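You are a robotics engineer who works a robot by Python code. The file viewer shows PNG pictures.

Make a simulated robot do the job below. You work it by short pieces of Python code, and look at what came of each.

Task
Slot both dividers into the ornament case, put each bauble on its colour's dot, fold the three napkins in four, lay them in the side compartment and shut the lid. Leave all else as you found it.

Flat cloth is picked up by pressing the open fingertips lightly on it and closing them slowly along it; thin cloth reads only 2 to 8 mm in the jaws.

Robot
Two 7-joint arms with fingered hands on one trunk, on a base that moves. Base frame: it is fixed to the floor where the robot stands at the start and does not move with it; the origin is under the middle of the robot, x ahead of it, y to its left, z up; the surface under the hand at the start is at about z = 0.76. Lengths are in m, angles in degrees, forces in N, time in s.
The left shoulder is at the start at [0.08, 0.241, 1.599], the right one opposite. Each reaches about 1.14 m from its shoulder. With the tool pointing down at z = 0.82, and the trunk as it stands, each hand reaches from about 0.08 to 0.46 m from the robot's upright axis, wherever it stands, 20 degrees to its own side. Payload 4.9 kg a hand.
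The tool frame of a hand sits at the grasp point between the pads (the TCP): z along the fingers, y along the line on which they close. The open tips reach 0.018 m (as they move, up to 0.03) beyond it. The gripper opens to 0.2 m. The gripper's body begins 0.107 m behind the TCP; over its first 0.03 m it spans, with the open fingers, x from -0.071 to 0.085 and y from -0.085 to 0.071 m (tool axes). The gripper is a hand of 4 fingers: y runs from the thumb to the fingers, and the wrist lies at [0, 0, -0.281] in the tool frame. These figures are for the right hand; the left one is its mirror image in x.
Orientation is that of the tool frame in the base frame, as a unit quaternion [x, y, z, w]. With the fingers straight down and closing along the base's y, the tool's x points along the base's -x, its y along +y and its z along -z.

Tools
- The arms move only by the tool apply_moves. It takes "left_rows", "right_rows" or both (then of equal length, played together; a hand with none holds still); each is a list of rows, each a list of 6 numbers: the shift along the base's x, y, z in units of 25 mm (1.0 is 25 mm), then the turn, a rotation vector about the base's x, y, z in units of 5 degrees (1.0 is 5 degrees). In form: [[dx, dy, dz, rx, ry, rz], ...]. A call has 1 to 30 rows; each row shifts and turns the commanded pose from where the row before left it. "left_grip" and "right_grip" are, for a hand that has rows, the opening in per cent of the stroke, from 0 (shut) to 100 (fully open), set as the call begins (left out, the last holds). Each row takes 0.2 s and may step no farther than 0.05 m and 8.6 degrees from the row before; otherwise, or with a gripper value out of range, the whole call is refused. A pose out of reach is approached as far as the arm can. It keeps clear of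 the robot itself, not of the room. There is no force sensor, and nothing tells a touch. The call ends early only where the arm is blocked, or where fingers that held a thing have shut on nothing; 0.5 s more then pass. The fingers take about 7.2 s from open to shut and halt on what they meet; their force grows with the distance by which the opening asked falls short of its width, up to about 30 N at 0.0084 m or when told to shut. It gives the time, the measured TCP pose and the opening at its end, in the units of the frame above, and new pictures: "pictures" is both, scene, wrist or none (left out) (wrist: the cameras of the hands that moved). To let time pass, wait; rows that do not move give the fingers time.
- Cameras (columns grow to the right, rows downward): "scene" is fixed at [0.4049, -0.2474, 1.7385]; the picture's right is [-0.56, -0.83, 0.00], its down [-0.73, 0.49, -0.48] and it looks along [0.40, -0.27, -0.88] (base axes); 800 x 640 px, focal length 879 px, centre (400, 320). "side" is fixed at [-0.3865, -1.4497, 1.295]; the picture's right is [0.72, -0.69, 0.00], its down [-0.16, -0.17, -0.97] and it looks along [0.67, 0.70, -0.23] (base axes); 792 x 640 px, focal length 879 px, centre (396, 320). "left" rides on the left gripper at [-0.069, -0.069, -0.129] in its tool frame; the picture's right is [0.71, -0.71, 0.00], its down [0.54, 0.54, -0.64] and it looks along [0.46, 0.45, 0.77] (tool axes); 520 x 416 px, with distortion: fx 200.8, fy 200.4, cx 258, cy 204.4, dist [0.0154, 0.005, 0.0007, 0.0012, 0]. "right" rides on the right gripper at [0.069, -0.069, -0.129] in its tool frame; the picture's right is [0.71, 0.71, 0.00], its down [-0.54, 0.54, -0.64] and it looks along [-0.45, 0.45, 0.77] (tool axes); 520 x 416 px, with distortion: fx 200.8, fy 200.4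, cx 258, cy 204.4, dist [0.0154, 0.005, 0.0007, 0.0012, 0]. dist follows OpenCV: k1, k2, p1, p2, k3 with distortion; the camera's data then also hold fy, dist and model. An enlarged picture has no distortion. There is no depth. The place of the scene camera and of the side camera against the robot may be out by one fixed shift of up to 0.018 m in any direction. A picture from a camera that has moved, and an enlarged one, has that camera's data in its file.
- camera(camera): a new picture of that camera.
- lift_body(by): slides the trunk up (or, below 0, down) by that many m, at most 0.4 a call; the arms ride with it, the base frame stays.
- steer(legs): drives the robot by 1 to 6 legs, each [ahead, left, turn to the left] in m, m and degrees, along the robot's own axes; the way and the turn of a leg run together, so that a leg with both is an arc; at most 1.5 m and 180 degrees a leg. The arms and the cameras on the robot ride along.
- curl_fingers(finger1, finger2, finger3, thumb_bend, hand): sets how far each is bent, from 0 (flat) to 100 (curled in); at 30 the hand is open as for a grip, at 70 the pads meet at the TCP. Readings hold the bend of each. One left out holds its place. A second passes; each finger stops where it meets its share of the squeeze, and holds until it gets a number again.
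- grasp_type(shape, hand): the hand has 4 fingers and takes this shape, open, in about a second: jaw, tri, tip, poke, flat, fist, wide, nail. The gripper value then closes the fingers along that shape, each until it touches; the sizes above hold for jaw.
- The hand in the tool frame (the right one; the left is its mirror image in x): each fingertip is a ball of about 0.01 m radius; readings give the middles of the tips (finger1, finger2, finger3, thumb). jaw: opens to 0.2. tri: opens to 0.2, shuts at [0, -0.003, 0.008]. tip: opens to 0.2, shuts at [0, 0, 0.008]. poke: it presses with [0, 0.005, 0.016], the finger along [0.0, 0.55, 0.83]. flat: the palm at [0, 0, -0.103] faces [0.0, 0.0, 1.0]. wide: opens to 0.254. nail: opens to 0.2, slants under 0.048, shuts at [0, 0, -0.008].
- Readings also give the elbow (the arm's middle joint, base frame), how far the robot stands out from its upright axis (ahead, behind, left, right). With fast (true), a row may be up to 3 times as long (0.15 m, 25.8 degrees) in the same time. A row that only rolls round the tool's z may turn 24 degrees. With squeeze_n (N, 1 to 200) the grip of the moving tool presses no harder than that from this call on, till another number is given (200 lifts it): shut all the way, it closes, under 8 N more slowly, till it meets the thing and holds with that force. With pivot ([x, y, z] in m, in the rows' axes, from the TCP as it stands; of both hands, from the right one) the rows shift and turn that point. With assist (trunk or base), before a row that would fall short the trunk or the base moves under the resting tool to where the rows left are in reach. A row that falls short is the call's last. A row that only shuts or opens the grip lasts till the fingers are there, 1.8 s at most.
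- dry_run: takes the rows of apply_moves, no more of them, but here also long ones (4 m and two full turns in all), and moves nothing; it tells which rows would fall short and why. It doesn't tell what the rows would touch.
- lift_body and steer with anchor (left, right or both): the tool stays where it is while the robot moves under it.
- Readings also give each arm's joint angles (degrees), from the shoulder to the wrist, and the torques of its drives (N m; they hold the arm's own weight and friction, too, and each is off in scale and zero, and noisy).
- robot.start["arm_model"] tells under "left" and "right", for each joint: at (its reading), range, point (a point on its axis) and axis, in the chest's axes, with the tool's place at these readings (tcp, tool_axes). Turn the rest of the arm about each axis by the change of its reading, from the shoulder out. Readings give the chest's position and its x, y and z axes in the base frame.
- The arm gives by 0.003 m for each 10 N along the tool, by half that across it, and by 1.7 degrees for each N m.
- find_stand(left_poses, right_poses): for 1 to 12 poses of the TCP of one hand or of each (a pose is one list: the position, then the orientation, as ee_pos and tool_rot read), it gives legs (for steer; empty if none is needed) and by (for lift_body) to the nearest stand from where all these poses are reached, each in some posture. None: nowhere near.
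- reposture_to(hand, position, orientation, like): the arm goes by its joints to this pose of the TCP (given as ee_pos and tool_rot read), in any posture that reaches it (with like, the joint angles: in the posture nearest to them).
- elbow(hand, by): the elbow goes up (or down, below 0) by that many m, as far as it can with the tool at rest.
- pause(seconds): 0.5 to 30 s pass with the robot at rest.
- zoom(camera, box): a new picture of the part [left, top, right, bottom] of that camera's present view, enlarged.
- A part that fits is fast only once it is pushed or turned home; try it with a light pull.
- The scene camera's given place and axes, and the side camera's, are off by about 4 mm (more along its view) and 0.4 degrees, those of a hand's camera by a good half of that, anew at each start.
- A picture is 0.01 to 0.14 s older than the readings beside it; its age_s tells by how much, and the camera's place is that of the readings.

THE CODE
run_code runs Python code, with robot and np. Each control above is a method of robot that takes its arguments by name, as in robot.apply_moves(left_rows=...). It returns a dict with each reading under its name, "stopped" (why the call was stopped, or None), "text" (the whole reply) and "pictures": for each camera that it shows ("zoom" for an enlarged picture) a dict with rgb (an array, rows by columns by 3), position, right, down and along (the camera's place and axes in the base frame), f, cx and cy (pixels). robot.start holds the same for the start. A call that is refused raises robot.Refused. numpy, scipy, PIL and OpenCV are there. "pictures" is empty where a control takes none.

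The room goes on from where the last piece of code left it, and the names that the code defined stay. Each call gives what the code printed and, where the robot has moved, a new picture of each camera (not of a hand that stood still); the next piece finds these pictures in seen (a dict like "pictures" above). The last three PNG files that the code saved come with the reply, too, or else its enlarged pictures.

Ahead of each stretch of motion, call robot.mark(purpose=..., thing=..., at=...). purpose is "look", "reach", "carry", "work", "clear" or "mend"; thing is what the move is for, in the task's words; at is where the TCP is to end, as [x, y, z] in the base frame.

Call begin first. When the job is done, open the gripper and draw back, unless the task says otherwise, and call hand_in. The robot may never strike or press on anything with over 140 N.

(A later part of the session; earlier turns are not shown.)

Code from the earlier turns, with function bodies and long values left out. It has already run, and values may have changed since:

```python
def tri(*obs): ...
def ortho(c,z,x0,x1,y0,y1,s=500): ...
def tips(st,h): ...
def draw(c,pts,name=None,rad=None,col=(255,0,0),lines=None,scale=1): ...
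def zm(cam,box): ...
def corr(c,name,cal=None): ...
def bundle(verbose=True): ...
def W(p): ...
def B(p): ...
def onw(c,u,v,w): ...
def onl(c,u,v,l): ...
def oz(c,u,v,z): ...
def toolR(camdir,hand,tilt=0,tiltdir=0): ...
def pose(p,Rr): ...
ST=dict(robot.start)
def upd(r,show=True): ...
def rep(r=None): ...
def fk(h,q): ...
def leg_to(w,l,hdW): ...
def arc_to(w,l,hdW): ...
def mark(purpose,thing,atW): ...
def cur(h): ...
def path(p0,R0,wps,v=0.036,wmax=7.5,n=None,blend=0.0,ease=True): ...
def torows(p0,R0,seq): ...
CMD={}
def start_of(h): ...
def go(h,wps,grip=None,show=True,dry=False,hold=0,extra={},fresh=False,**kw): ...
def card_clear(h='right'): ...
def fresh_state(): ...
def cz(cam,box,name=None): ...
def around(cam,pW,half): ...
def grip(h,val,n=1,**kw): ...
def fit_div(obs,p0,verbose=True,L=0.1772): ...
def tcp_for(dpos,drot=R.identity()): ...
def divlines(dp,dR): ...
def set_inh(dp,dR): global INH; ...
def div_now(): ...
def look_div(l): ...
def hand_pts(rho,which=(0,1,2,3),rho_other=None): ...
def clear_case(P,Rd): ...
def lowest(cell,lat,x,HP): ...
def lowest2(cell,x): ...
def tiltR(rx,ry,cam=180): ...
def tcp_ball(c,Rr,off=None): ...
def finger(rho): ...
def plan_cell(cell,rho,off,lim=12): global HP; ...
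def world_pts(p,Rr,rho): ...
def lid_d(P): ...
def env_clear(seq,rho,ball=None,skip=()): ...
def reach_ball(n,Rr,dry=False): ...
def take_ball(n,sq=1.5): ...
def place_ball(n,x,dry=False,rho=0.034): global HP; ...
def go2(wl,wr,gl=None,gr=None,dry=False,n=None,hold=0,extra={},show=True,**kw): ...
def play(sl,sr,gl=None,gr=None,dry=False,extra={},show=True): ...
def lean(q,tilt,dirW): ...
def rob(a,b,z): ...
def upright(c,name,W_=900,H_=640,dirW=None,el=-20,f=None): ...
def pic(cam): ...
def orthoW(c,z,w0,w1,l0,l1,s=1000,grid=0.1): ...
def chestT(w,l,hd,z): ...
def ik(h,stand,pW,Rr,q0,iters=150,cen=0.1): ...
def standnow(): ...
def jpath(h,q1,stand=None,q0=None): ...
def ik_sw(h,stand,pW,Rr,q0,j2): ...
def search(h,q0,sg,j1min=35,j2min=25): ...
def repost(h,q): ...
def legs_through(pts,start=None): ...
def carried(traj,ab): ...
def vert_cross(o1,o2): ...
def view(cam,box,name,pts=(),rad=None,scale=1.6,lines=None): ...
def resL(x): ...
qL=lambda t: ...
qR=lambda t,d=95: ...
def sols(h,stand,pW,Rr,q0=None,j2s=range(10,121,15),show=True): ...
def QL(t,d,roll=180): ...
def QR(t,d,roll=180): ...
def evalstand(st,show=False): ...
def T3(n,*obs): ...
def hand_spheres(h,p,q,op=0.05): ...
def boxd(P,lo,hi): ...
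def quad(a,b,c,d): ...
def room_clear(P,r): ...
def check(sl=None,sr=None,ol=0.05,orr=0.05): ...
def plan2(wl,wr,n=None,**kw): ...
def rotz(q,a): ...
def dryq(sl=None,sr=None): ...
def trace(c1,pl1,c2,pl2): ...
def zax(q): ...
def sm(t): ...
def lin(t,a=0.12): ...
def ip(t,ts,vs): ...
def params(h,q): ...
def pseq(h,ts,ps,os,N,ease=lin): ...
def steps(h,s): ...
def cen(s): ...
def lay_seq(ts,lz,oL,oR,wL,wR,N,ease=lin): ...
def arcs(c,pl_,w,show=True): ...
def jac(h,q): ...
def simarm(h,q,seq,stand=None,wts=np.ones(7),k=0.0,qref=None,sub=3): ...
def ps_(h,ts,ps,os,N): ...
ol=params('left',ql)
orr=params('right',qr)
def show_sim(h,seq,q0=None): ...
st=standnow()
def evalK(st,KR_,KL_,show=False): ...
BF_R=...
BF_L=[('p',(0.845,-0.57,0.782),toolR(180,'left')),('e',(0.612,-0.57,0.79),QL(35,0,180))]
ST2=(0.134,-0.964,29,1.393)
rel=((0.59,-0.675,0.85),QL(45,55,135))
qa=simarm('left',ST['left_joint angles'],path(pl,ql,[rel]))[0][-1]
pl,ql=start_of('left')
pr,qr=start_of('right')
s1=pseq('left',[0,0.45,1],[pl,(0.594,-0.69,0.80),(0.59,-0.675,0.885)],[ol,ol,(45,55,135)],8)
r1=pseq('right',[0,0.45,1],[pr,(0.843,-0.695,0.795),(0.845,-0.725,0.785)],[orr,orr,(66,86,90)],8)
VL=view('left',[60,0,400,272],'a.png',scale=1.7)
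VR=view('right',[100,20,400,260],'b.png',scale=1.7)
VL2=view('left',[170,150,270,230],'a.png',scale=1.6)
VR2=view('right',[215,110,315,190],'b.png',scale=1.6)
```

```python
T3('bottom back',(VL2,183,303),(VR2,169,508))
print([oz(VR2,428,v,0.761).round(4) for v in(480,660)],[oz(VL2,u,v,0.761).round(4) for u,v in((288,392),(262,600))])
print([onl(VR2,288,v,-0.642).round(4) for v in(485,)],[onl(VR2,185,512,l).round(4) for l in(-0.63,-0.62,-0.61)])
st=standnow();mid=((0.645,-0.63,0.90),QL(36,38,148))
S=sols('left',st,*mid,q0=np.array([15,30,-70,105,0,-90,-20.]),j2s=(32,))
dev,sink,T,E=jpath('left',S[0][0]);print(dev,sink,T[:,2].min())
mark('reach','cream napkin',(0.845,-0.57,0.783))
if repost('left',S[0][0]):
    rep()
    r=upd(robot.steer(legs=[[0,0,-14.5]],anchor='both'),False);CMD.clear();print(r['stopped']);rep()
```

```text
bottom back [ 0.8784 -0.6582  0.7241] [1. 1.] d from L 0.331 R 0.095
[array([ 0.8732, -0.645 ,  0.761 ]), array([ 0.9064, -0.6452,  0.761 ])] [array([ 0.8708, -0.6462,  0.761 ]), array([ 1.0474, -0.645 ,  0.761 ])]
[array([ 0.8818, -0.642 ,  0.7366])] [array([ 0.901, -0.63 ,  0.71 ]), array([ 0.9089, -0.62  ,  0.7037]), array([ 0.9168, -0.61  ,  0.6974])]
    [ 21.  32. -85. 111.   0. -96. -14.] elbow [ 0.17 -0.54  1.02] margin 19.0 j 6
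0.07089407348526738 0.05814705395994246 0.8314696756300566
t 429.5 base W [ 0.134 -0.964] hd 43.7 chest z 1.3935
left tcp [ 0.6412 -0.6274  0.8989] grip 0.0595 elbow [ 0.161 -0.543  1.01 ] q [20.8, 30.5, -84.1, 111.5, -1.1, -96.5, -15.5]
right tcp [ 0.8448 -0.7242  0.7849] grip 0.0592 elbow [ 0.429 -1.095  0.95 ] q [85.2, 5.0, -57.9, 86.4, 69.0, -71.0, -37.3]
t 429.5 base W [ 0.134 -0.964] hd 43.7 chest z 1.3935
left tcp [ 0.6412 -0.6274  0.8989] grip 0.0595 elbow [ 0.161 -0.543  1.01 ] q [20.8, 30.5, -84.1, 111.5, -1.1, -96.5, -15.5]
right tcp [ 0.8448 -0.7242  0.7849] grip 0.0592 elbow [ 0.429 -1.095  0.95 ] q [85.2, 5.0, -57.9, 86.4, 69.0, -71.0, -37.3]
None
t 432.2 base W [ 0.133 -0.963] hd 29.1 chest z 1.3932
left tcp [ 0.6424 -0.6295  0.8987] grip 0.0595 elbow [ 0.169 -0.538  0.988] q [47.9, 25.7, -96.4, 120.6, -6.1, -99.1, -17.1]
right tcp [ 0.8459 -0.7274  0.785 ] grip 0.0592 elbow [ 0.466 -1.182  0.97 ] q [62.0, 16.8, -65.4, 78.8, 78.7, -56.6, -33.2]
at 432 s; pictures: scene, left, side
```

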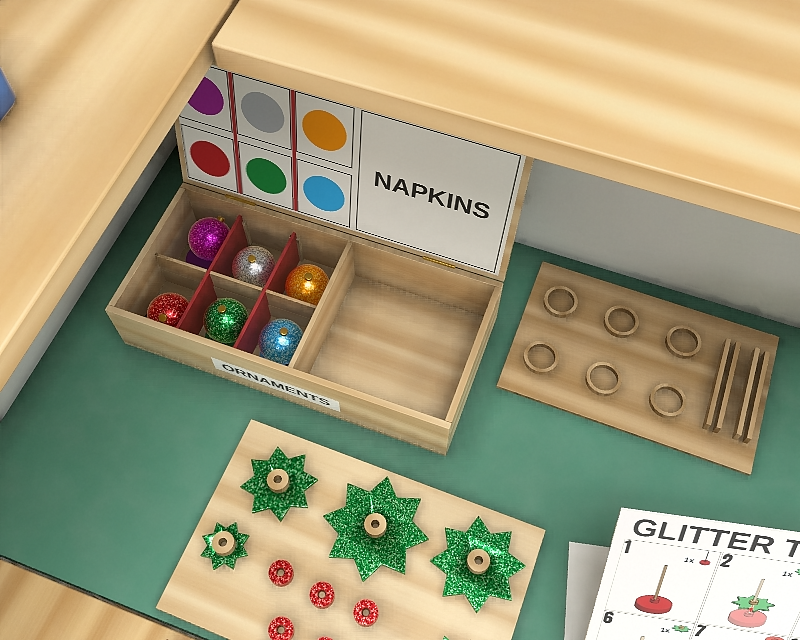

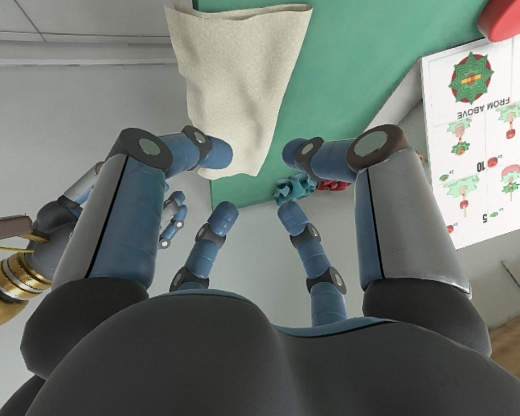

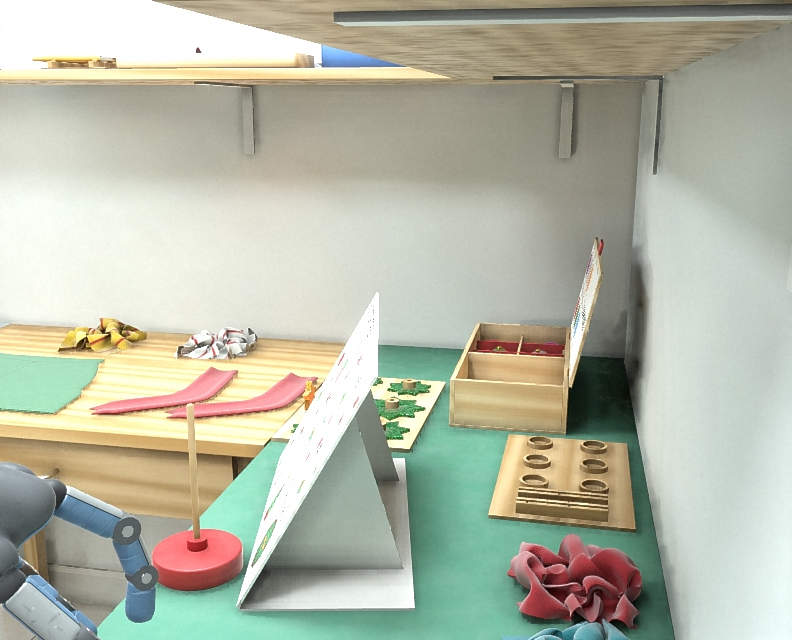

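```python
pl,ql=start_of('left');pr,qr=start_of('right');ol=params('left',ql);orr=params('right',qr);print(ol,orr)
N=12
sl=pseq('left',[0,0.55,1],[pl,(0.78,-0.585,0.875),(0.845,-0.568,0.825)],[ol,(14,20,162),(0.01,10,170)],N)
for r0 in(90,0):
    sr=pseq('right',[0,1],[pr,(0.848,-0.705,0.745)],[orr,(90,86,r0)],N if r0==90 else 18)
    print(steps('left',sl),steps('right',sr))
    a=show_sim('left',sl);b=show_sim('right',sr)
    s3=pseq('right',[0,0.2,0.5,0.8,1],[(0.847,-0.664,0.757),(0.835,-0.668,0.80),(0.74,-0.668,0.865),(0.645,-0.668,0.81),(0.612,-0.668,0.785)],[(90,86,r0),(85,84,r0+25),(72,80,r0+80),(65,76,r0+130),(62,75,r0+150)],24)
    b=show_sim('right',s3,b)
    s4=path(*s3[-1],[((0.62,-0.71,0.79),None),((0.68,-0.70,0.745),QR(88,85,180)),((0.68,-0.66,0.745),None)]);show_sim('right',s4,b)
l3=pseq('left',[0,0.2,0.5,0.8,1],[(0.845,-0.568,0.782),(0.835,-0.568,0.82),(0.74,-0.568,0.875),(0.645,-0.568,0.82),(0.615,-0.568,0.79)],[(0.01,0,180),(3,0,180),(15,0,180),(25,0,180),(30,0,180)],24)
show_sim('left',l3,a)
```

```text
(np.float64(36.038444690156254), np.float64(38.00679420286126), np.float64(147.56974939832227)) (np.float64(65.68318863009306), np.float64(85.52612439158742), np.float64(90.10568787041403))
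(np.float64(0.028), np.float64(4.3)) (np.float64(0.004), np.float64(2.3))
left end [  1.  56. -57.  45.  44. -86. -38.] elbow [ 0.43 -0.55  1.16] min margin [ 62.  68.  55.  29. 120.  16. 134.] J2 range 26.0 56.0
right end [ 35.  24. -47.  39. 129. -64. -81.] elbow [ 0.53 -1.12  1.  ] min margin [46. 83. 82. 37. 35. 51. 91.] J2 range 17.0 24.0
right end [  37.  -23.  -35.  108.   43.  -54. -172.] elbow [ 0.18 -1.09  0.97] min margin [47. 42. 91. 39. 34. 51.  0.] J2 range -24.0 24.0
right end [  38.   -4.  -36.   71.   99.  -59. -159.] elbow [ 0.33 -1.11  0.95] min margin [ 67.  42. 111.  37.  65.  49.   0.] J2 range -24.0 -4.0
(np.float64(0.028), np.float64(4.3)) (np.float64(0.003), np.float64(5.9))
left end [  1.  56. -57.  45.  44. -86. -38.] elbow [ 0.43 -0.55  1.16] min margin [ 62.  68.  55.  29. 120.  16. 134.] J2 range 26.0 56.0
right end [ 36.  24. -50.  39. 131. -63.   8.] elbow [ 0.53 -1.13  1.  ] min margin [ 46.  83.  82.  37.  33.  52. 139.] J2 range 17.0 24.0
right end [ 44. -26. -38. 108.  43. -57. -89.] elbow [ 0.17 -1.07  0.98] min margin [41. 40. 85. 39. 32. 50. 83.] J2 range -26.0 25.0
right end [  41.   -4.  -39.   71.   99.  -59. -159.] elbow [ 0.33 -1.11  0.95] min margin [ 63.  40. 108.  38.  65.  50.  13.] J2 range -26.0 -4.0
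left end [  90.   16. -111.  112.   17.  -76.  -48.] elbow [ 0.07 -0.6   0.96] min margin [ 17.  68.  36.  35. 119.  21. 119.] J2 range 9.0 56.0
at 432 s; pictures: none, as the robot has not moved
```

```python
N=24
sl=pseq('left',[0,0.55,1],[pl,(0.78,-0.585,0.875),(0.843,-0.568,0.83)],[ol,(14,20,162),(0.01,10,170)],N)
sr=pseq('right',[0,0.4,1],[pr,(0.848,-0.725,0.765),(0.848,-0.70,0.745)],[orr,(77,86,18),(90,86,-90)],N,ease=lambda t:lin(t,0.08))
print(steps('left',sl),steps('right',sr));check(sl,sr,0.07,0.08);show_sim('right',sr)
if dryq(sl,sr):
    mark('reach','cream napkin',sr[-1][0])
    play(sl,sr,gl=35,gr=40)
    VL=view('left',[130,60,390,270],'a.png',scale=1.7)
    VR=view('right',[160,80,360,240],'b.png',scale=1.7)
```

```text
(np.float64(0.015), np.float64(2.2)) (np.float64(0.003), np.float64(8.3))
clear: {'Ltable': (0.051, 23), 'Rtable': (0.041, 22), 'LR': (0.079, 23)}
right end [ 36.  26. -55.  39. 136. -62.  97.] elbow [ 0.54 -1.13  1.  ] min margin [46. 83. 82. 37. 28. 53. 75.] J2 range 17.0 26.0
24 every row is in reach
ok t 437.8 chest 1.3932
  left tcp [ 0.8433 -0.5677  0.8295] err mm [ 0.3  0.3 -0.5] rot 0.2 grip 0.0693 elbow [ 0.425 -0.542  1.154] q [2.9, 54.8, -56.6, 50.2, 42.9, -88.4, -37.1]
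  right tcp [ 0.8484 -0.7006  0.7447] err mm [ 0.4 -0.6 -0.3] rot 0.2 grip 0.0793 elbow [ 0.527 -1.136  0.994] q [39.0, 23.8, -54.3, 42.6, 131.8, -61.1, 98.7]
at 438 s; pictures: scene, right, left, side, a.png, b.png
```

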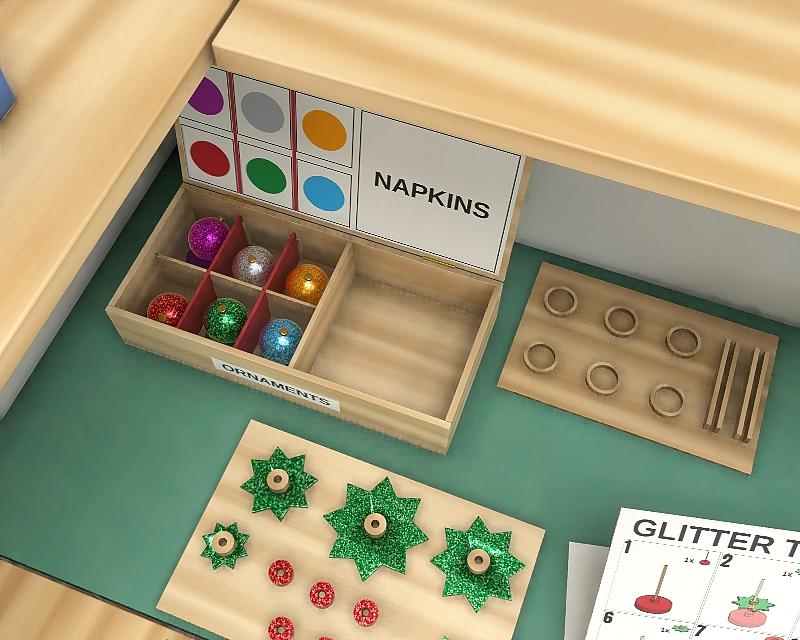

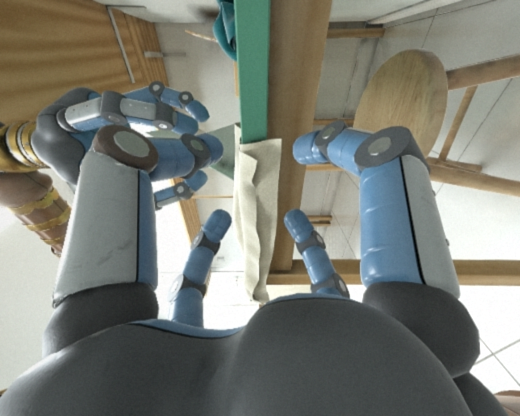

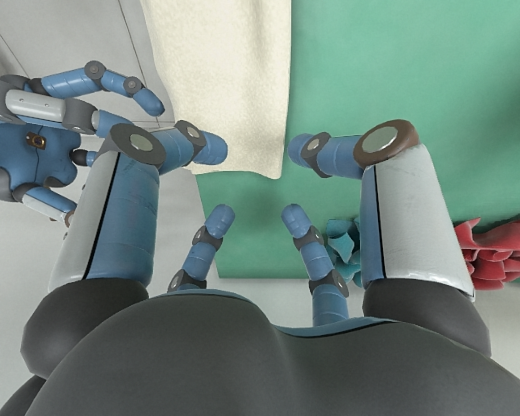

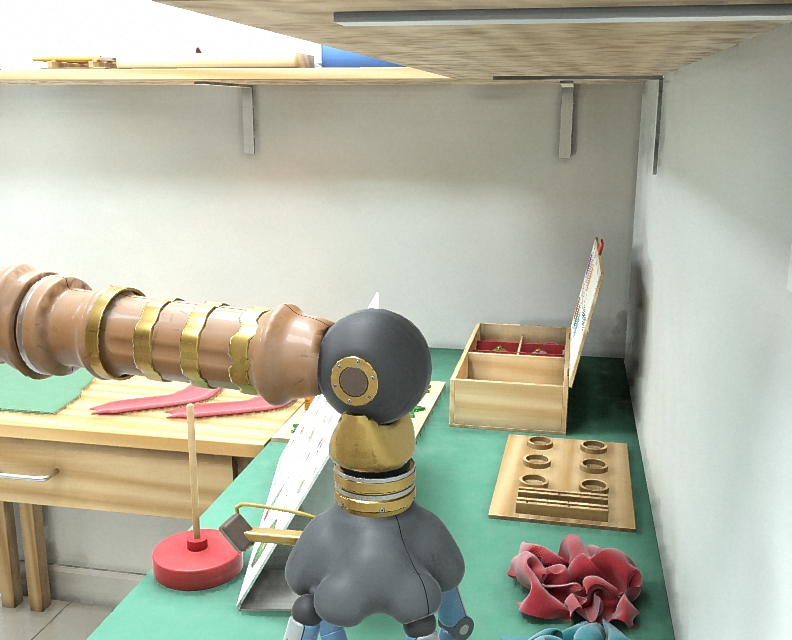

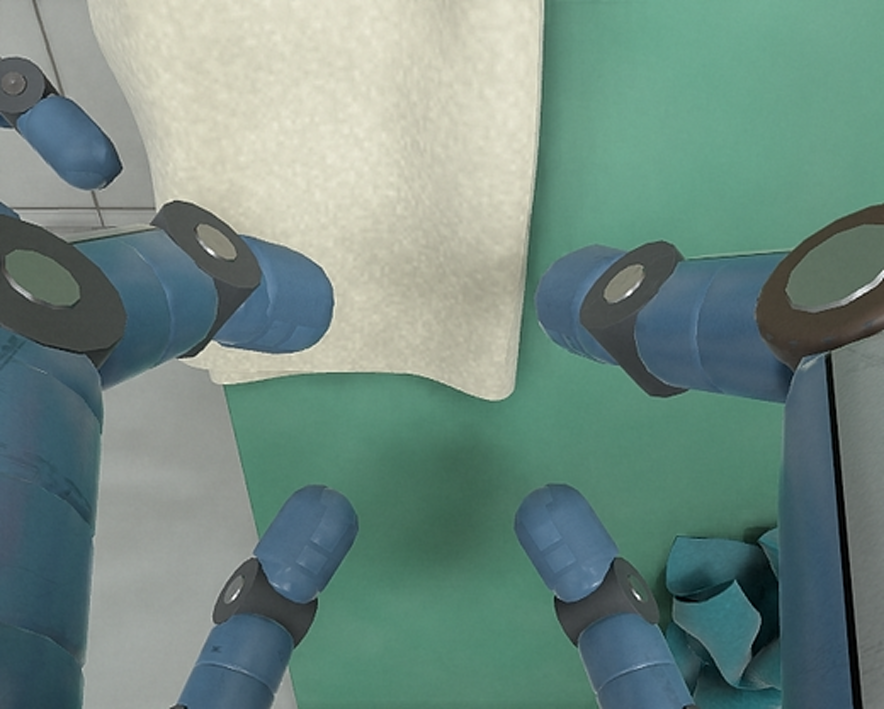

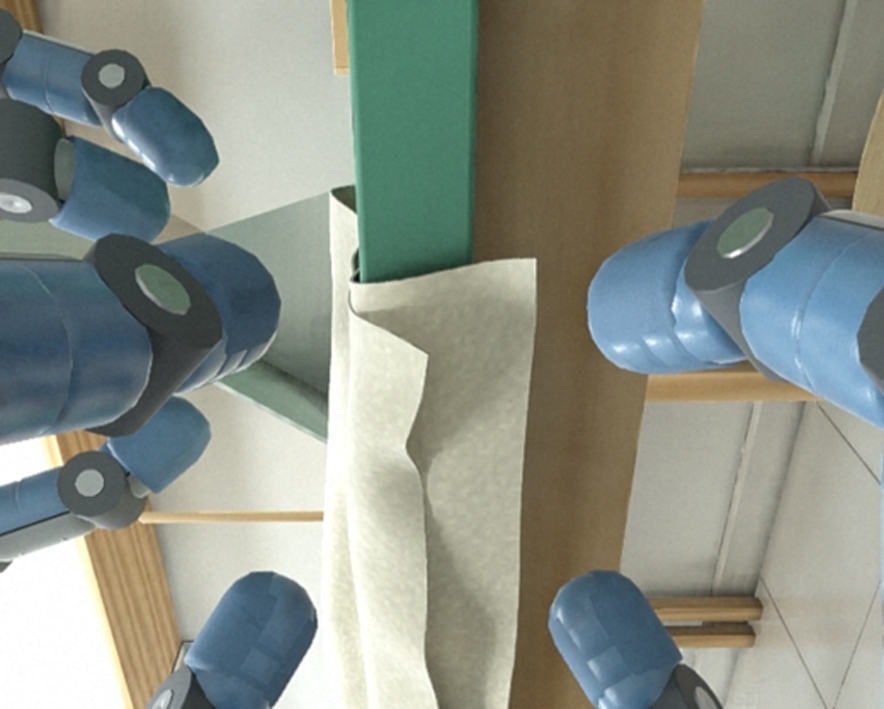

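```python
for l in(-0.63,-0.62,-0.61,-0.6,-0.58): print(l,onl(VR,680,180,l).round(4),onl(VR,640,420,l).round(4))
print('side face',onl(VR,360,200,-0.645).round(4),onl(VR,474,200,-0.645).round(4))
print('bottom hem',[onl(VR,u,v,-0.658).round(4) for u,v in[(536,259),(522,480),(511,700)]])
print('top hem',[onl(VR,u,v,-0.667).round(4) for u,v in[(428,355),(408,447),(427,600)]])
T3('foldcorner',(VL,505,399),(VR,333,189))
print([oz(VL,u,v,0.768).round(3) for u,v in[(516,385),(527,250),(543,20),(470,392),(415,374),(330,373),(230,383)]])
print('edge',[oz(VL,u,v,0.761).round(4) for u,v in[(228,400),(296,700)]])
print(W(tips(ST,'right')).round(4))
```

```text
-0.63 [ 0.8898 -0.63    0.6896] [ 0.8309 -0.63    0.6906]
-0.62 [ 0.8874 -0.62    0.687 ] [ 0.8257 -0.62    0.6879]
-0.61 [ 0.8851 -0.61    0.6843] [ 0.8205 -0.61    0.6853]
-0.6 [ 0.8827 -0.6     0.6816] [ 0.8153 -0.6     0.6827]
-0.58 [ 0.878  -0.58    0.6763] [ 0.8049 -0.58    0.6774]
side face [ 0.8896 -0.645   0.7591] [ 0.8895 -0.645   0.7356]
bottom hem [array([ 0.8815, -0.658 ,  0.7235]), array([ 0.83  , -0.658 ,  0.7234]), array([ 0.758 , -0.658 ,  0.7224])]
top hem [array([ 0.865 , -0.667 ,  0.7452]), array([ 0.8439, -0.667 ,  0.7496]), array([ 0.8014, -0.667 ,  0.7458])]
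foldcorner [ 0.8671 -0.5465  0.7742] [0.8 0.8] d from L 0.064 R 0.158
[array([ 0.865, -0.543,  0.768]), array([ 0.821, -0.543,  0.768]), array([ 0.767, -0.544,  0.768]), array([ 0.868, -0.558,  0.768]), array([ 0.861, -0.575,  0.768]), array([ 0.861, -0.602,  0.768]), array([ 0.865, -0.635,  0.768])]
edge [array([ 0.8757, -0.6397,  0.761 ]), array([ 1.0593, -0.6408,  0.761 ])]
[[ 0.8843 -0.6952  0.7092]
 [ 0.8131 -0.6907  0.7092]
 [ 0.8139 -0.6902  0.7802]
 [ 0.8837 -0.6952  0.7806]]
at 438 s; pictures: none, as the robot has not moved
```

```python
qr=QR(90,86,-90)
mark('reach','cream napkin',(0.846,-0.665,0.758))
go('right',[((0.846,-0.654,0.7455),qr)],v=0.016)
print(W(tips(ST,'right')).round(4))
VR=view('right',[180,80,360,260],'b.png',scale=1.6)
```

```text
ok t 439.1 right tcp [ 0.8461 -0.6542  0.7455] err mm [ 0.1 -0.2  0. ] rot err [-0.02  0.08 -0.01] grip 0.0793 elbow [ 0.542 -1.105  1.003] q [29.7, 25.9, -50.6, 38.0, 136.5, -58.9, 95.8] chest 1.3932
[[ 0.8818 -0.6486  0.7099]
 [ 0.8107 -0.6443  0.7101]
 [ 0.8116 -0.644   0.7811]
 [ 0.8815 -0.6488  0.7813]]
at 439 s; pictures: scene, right, side, b.png
```

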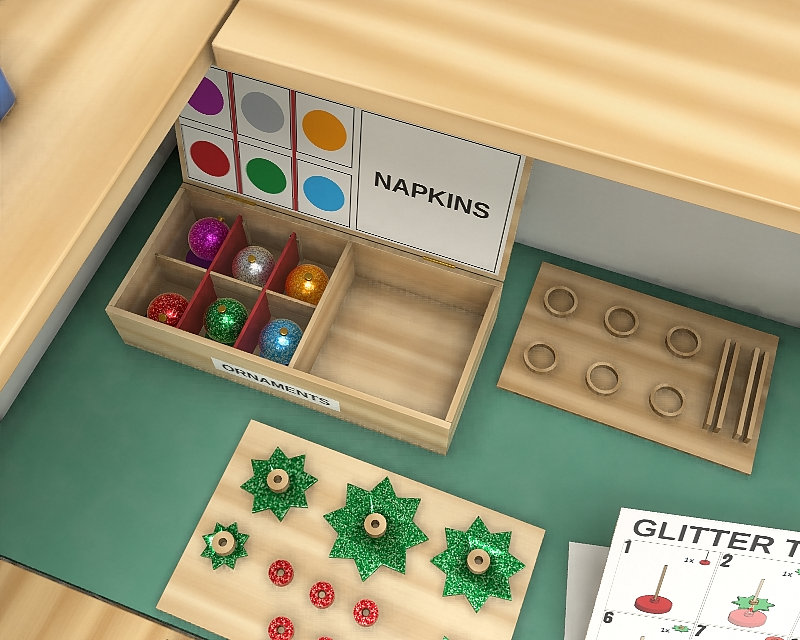

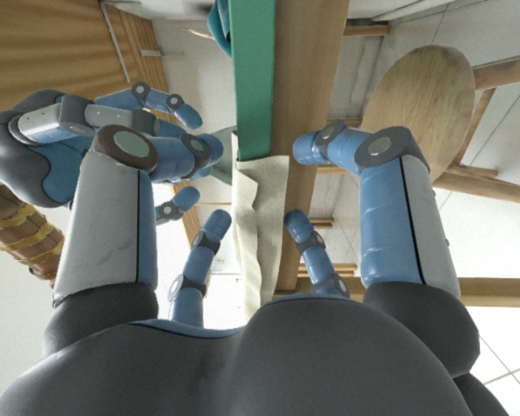

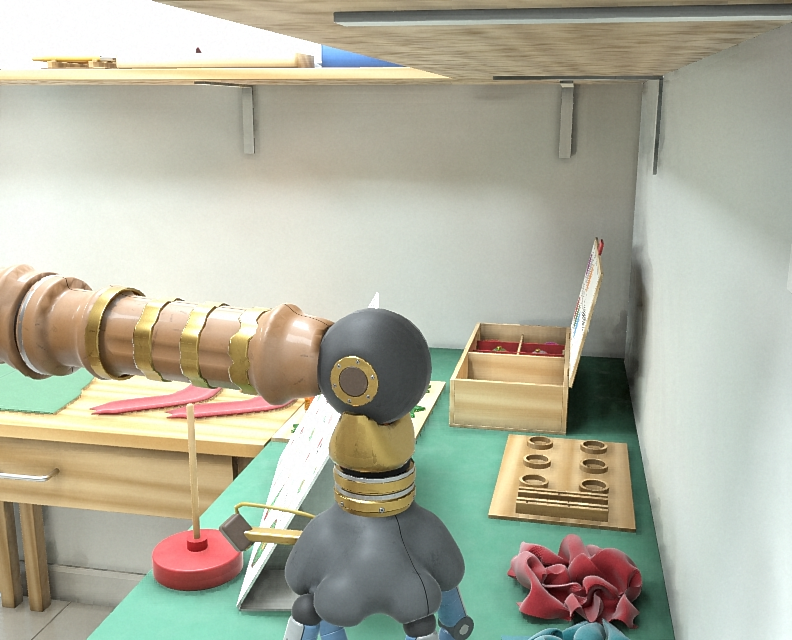

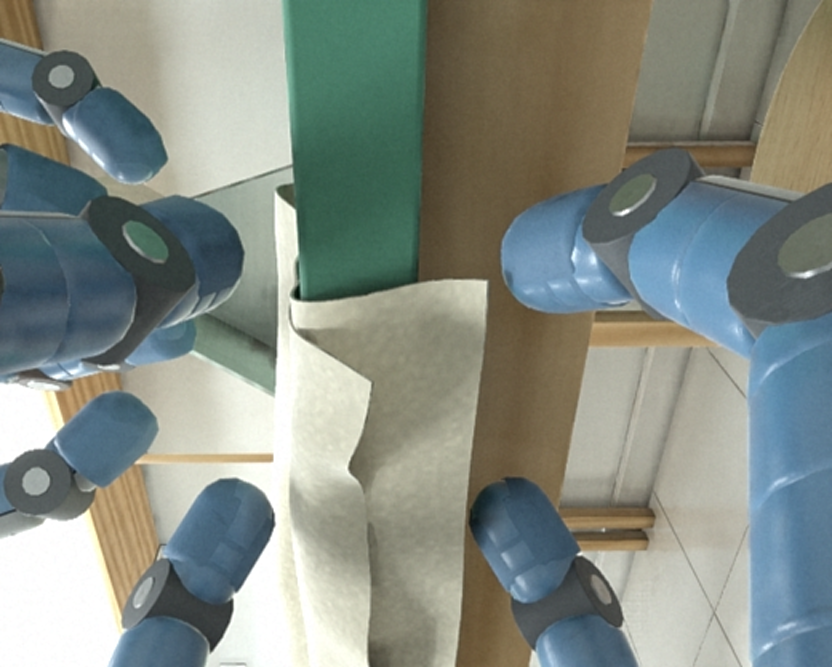

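```python
go('right',[((0.846,-0.656,0.747),None),((0.846,-0.6645,0.751),None)],n=5,grip=25,ease=False)
print(W(tips(ST,'right')).round(4))
VR=view('right',[180,80,360,260],'a.png',scale=1.4)
go('right',[((0.846,-0.667,0.755),None),((0.846,-0.668,0.759),None)],n=8,hold=2,grip=0,ease=False)
print(W(tips(ST,'right')).round(4),ST['right_fingertips'])
VR=view('right',[180,80,360,260],'b.png',scale=1.4)
VL=view('left',[100,60,330,230],'c.png',scale=1.6)
```

```text
ok t 440.5 right tcp [ 0.8455 -0.665   0.7503] err mm [-0.5 -0.5 -0.7] rot err [-0.01 -0.   -0.09] grip 0.0498 elbow [ 0.533 -1.117  0.997] q [33.3, 24.5, -51.9, 41.6, 133.6, -58.7, 98.0] chest 1.3932
[[ 0.8693 -0.6599  0.727 ]
 [ 0.8235 -0.6562  0.7273]
 [ 0.8233 -0.6564  0.7731]
 [ 0.8696 -0.6593  0.7734]]
ok t 443.3 right tcp [ 0.8459 -0.6688  0.759 ] err mm [-0.1 -0.8  0. ] rot err [-0.01 -0.   -0.09] grip 0.0 elbow [ 0.529 -1.129  0.995] q [37.1, 24.2, -55.9, 45.0, 133.6, -57.4, 99.7] chest 1.3933
[[ 0.8528 -0.6566  0.7506]
 [ 0.8386 -0.6574  0.7497]
 [ 0.842  -0.6558  0.7678]
 [ 0.8543 -0.6594  0.7668]] [[0.0102, 0.0017, 0.0127], [0.0008, 0.0123, 0.0109], [-0.0096, -0.0028, 0.0127], [-0.0001, -0.011, 0.01]]
at 444 s; pictures: scene, right, side, a.png, b.png, c.png
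```

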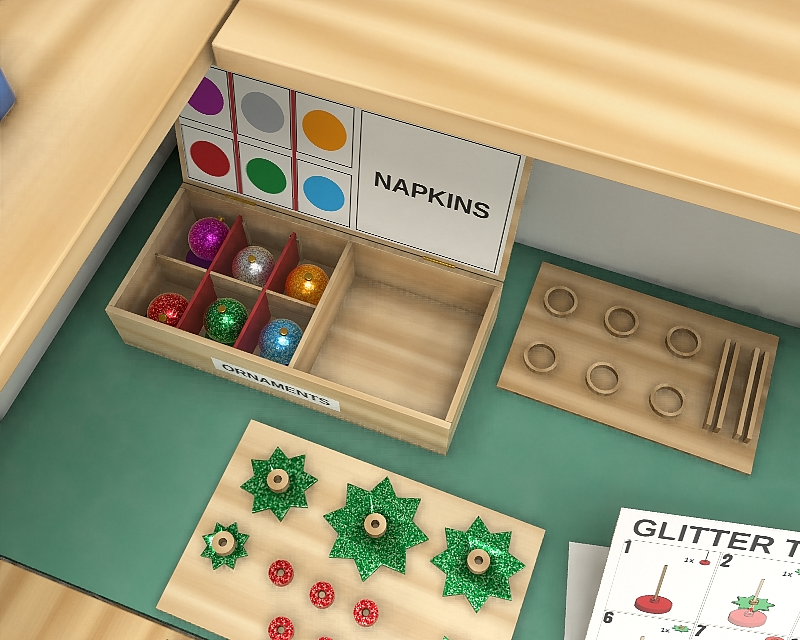

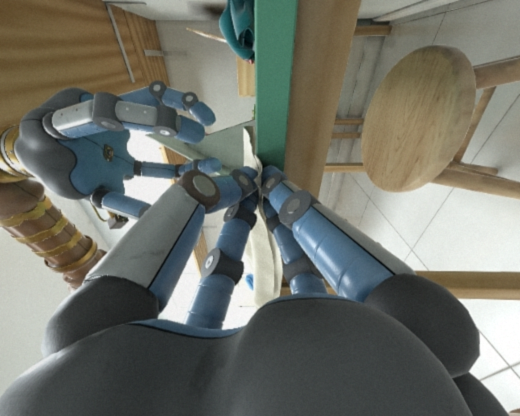

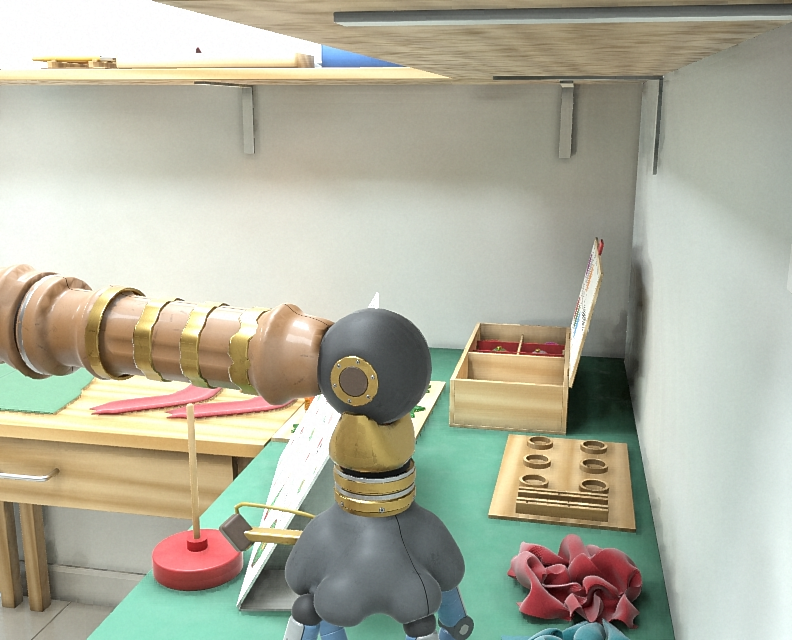

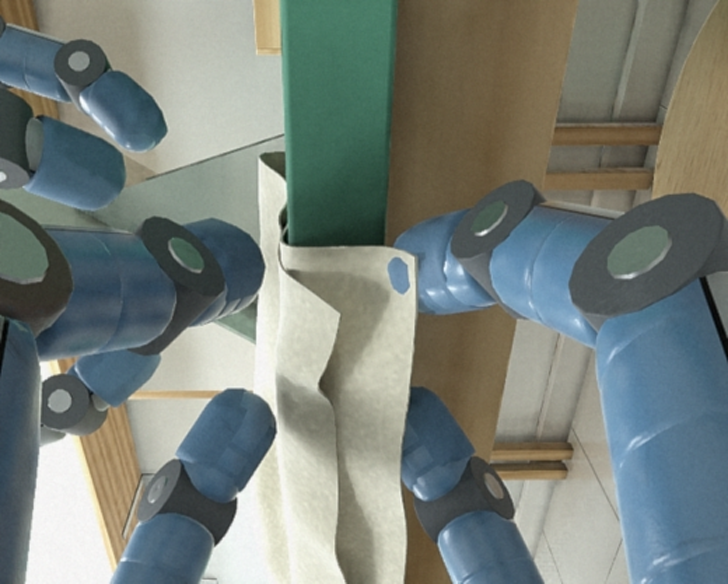

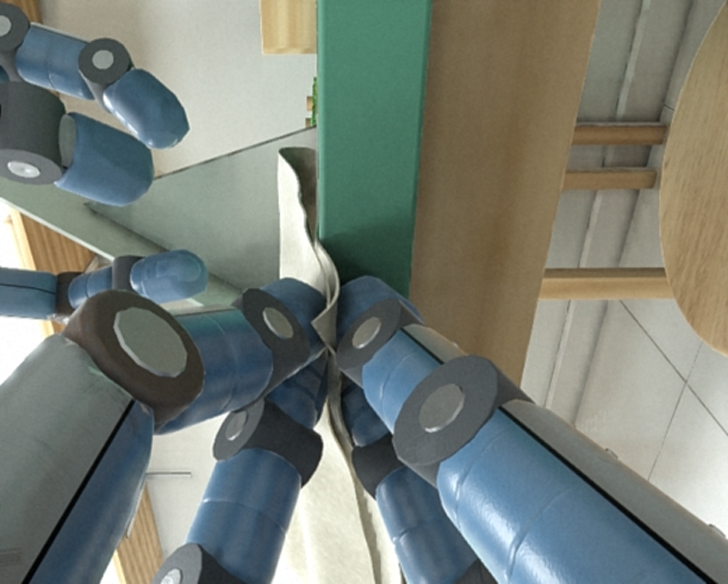

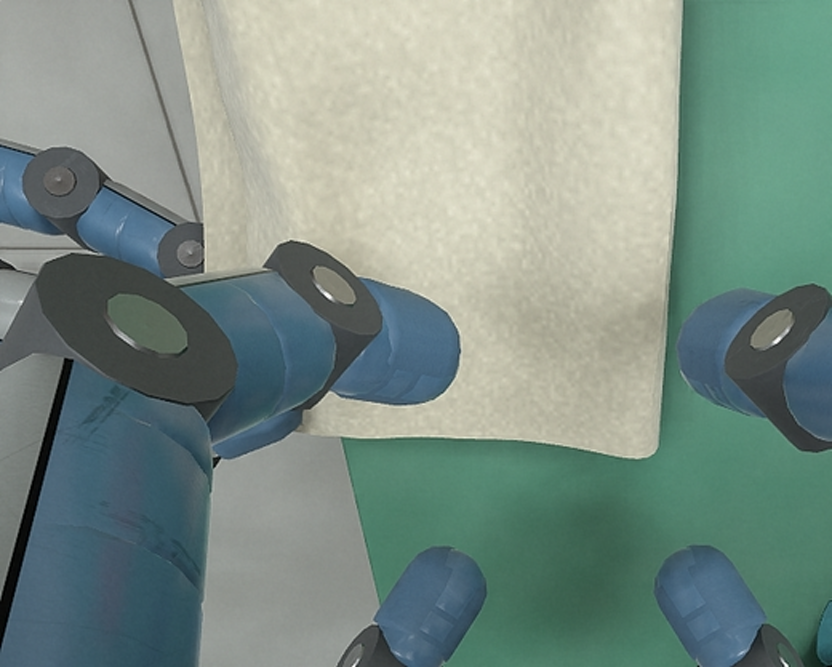

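```python
print([oz(VL,u,v,0.77).round(3) for u,v in[(657,445),(668,300),(640,458),(520,442),(400,437)]])
PL=np.array([0.846,-0.562,0.7825]);ql=toolR(180,'left')
wl=[(PL+[0,0,0.02],ql),(PL,ql)];wr=[((0.846,-0.668,0.774),None),((0.846,-0.660,0.777),None)]
sl,sr=plan2(wl,wr,n=6);check(sl,sr,0.056,0)
mark('reach','cream napkin',PL)
play(sl,sr,gl=28)
print(W(tips(ST,'left')).round(4),ST['left_fingertips'])
VL=view('left',[150,90,370,270],'a.png',scale=1.6)
VR=view('right',[180,100,320,220],'b.png',scale=1.6)
```

```text
[array([ 0.866, -0.543,  0.77 ]), array([ 0.821, -0.543,  0.77 ]), array([ 0.87 , -0.547,  0.77 ]), array([ 0.865, -0.584,  0.77 ]), array([ 0.863, -0.619,  0.77 ])]
clear: {'Ltable': (0.003, 5), 'Rtable': (0.003, 5), 'LR': (0.04, 5)}
ok t 445.3 chest 1.3933
  left tcp [ 0.8469 -0.5628  0.7824] err mm [ 0.9 -0.8 -0.1] rot 0.2 grip 0.055 elbow [ 0.436 -0.563  1.155] q [-0.7, 54.9, -55.6, 40.2, 42.9, -81.6, -40.8]
  right tcp [ 0.8464 -0.6654  0.7749] err mm [ 0.4 -5.4 -2.1] rot 0.4 grip 0.0 elbow [ 0.521 -1.138  0.991] q [40.1, 23.1, -57.4, 50.3, 130.1, -55.2, 103.9]
[[ 0.8194 -0.5892  0.7749]
 [ 0.8743 -0.5899  0.7744]
 [ 0.8728 -0.5371  0.7744]
 [ 0.8192 -0.5369  0.7742]] [[-0.0381, -0.0009, 0.0075], [0.0001, 0.0385, 0.008], [0.0365, 0.0002, 0.008], [-0.0012, -0.0379, 0.0082]]
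at 445 s; pictures: scene, right, left, side, a.png, b.png
```

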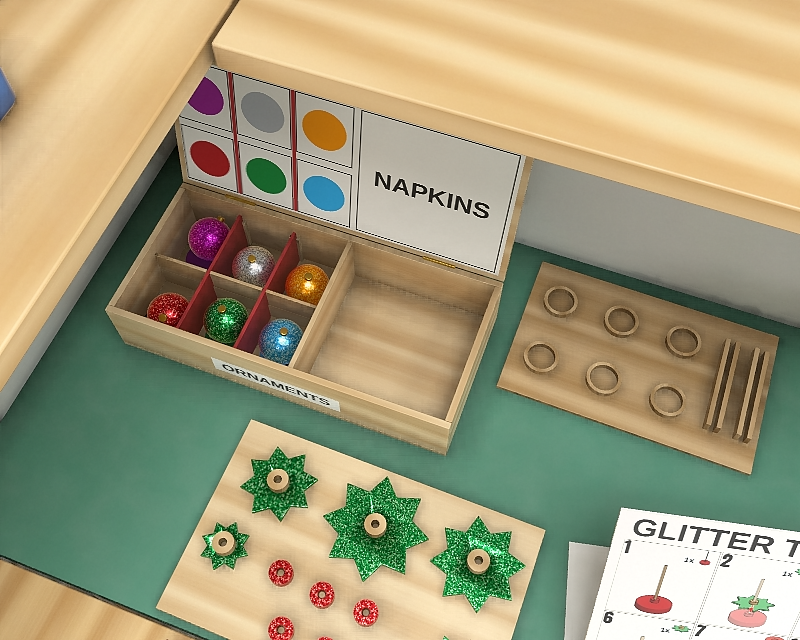

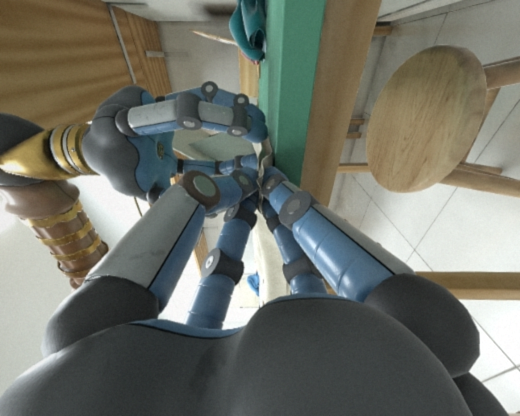

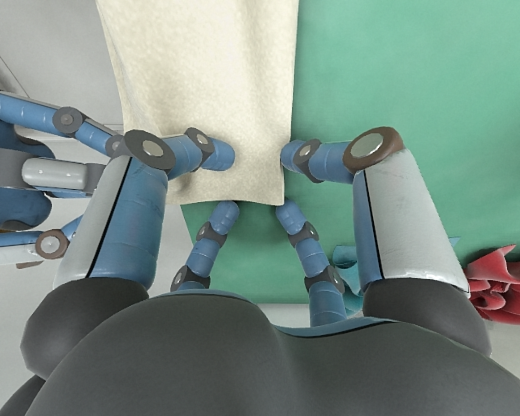

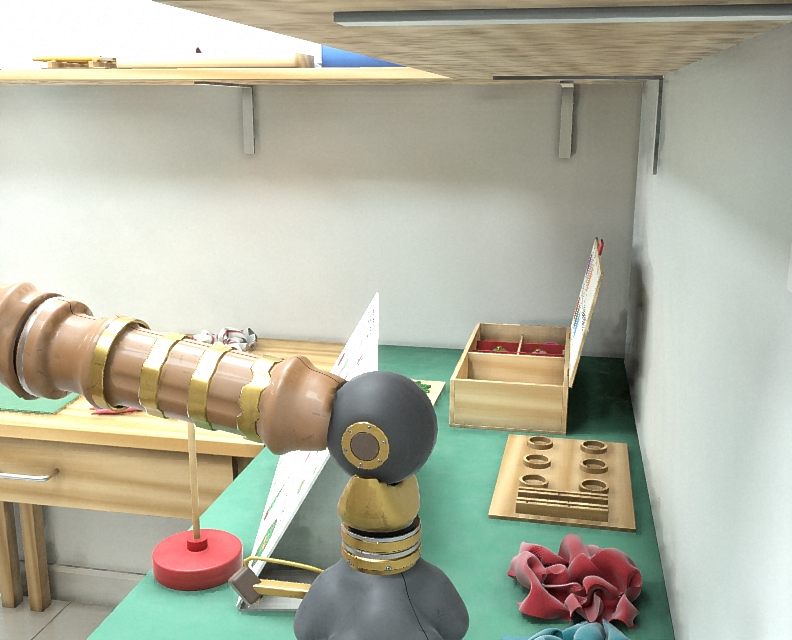

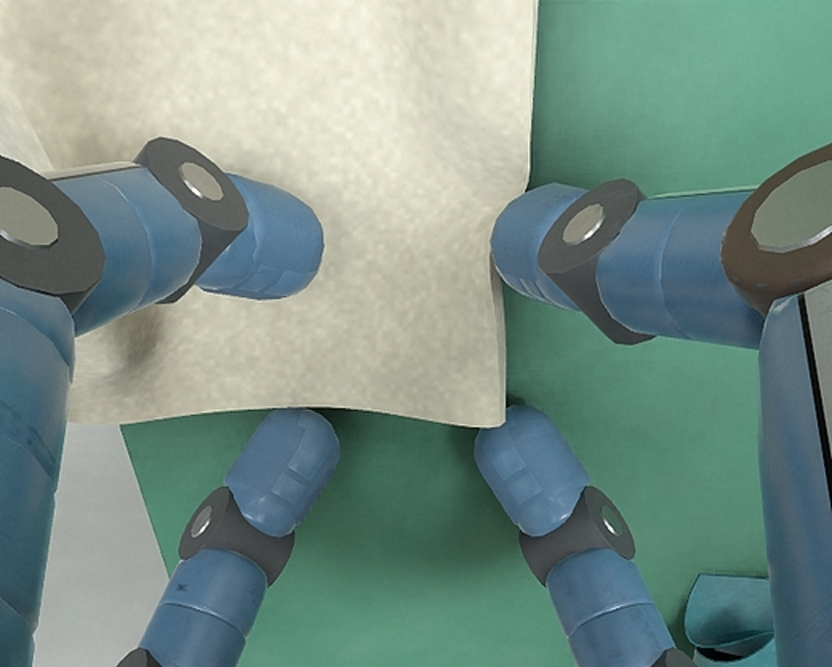

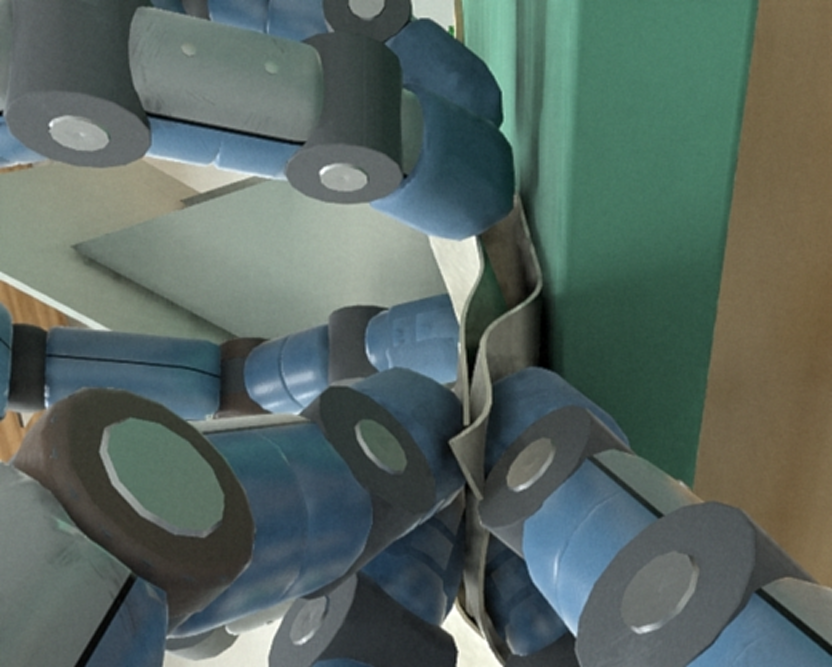

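```python
wl=[(PL+[0,-0.002,-0.001],None),(PL+[0,-0.008,0.0005],None)];wr=[((0.846,-0.667,0.785),None),((0.846,-0.660,0.787),None)]
sl,sr=plan2(wl,wr,n=9,ease=False)
sr=path(*start_of('right'),wr,n=3);sr+=[sr[-1]]*6
play(sl+[sl[-1]]*3,sr+[sr[-1]]*3,gl=0)
print(W(tips(ST,'left')).round(4),ST['left_fingertips'],ST['right_fingertips'])
VL=view('left',[150,90,370,270],'a.png',scale=1.6)
VR=view('right',[180,100,320,220],'b.png',scale=1.6)
```

```text
ok t 447.8 chest 1.3934
  left tcp [ 0.8459 -0.569   0.7835] err mm [-0.1  1.   0.5] rot 0.2 grip 0.002 elbow [ 0.435 -0.564  1.153] q [-0.8, 54.6, -55.7, 41.2, 42.6, -82.2, -39.9]
  right tcp [ 0.8457 -0.6606  0.7872] err mm [-0.3 -0.6  0.2] rot 0.1 grip 0.0 elbow [ 0.517 -1.14   0.989] q [41.2, 22.5, -57.8, 52.9, 128.7, -54.5, 105.7]
[[ 0.839  -0.5743  0.7749]
 [ 0.8536 -0.577   0.7745]
 [ 0.8582 -0.5599  0.7743]
 [ 0.8383 -0.5613  0.7741]] [[-0.0086, -0.0012, 0.0086], [-0.0002, 0.0111, 0.009], [0.0152, 0.0023, 0.0092], [0.0001, -0.0108, 0.0094]] [[0.0111, 0.0034, 0.0124], [0.0008, 0.0123, 0.0109], [-0.0099, -0.0012, 0.0132], [-0.0001, -0.011, 0.01]]
at 448 s; pictures: scene, right, left, side, a.png, b.png
```

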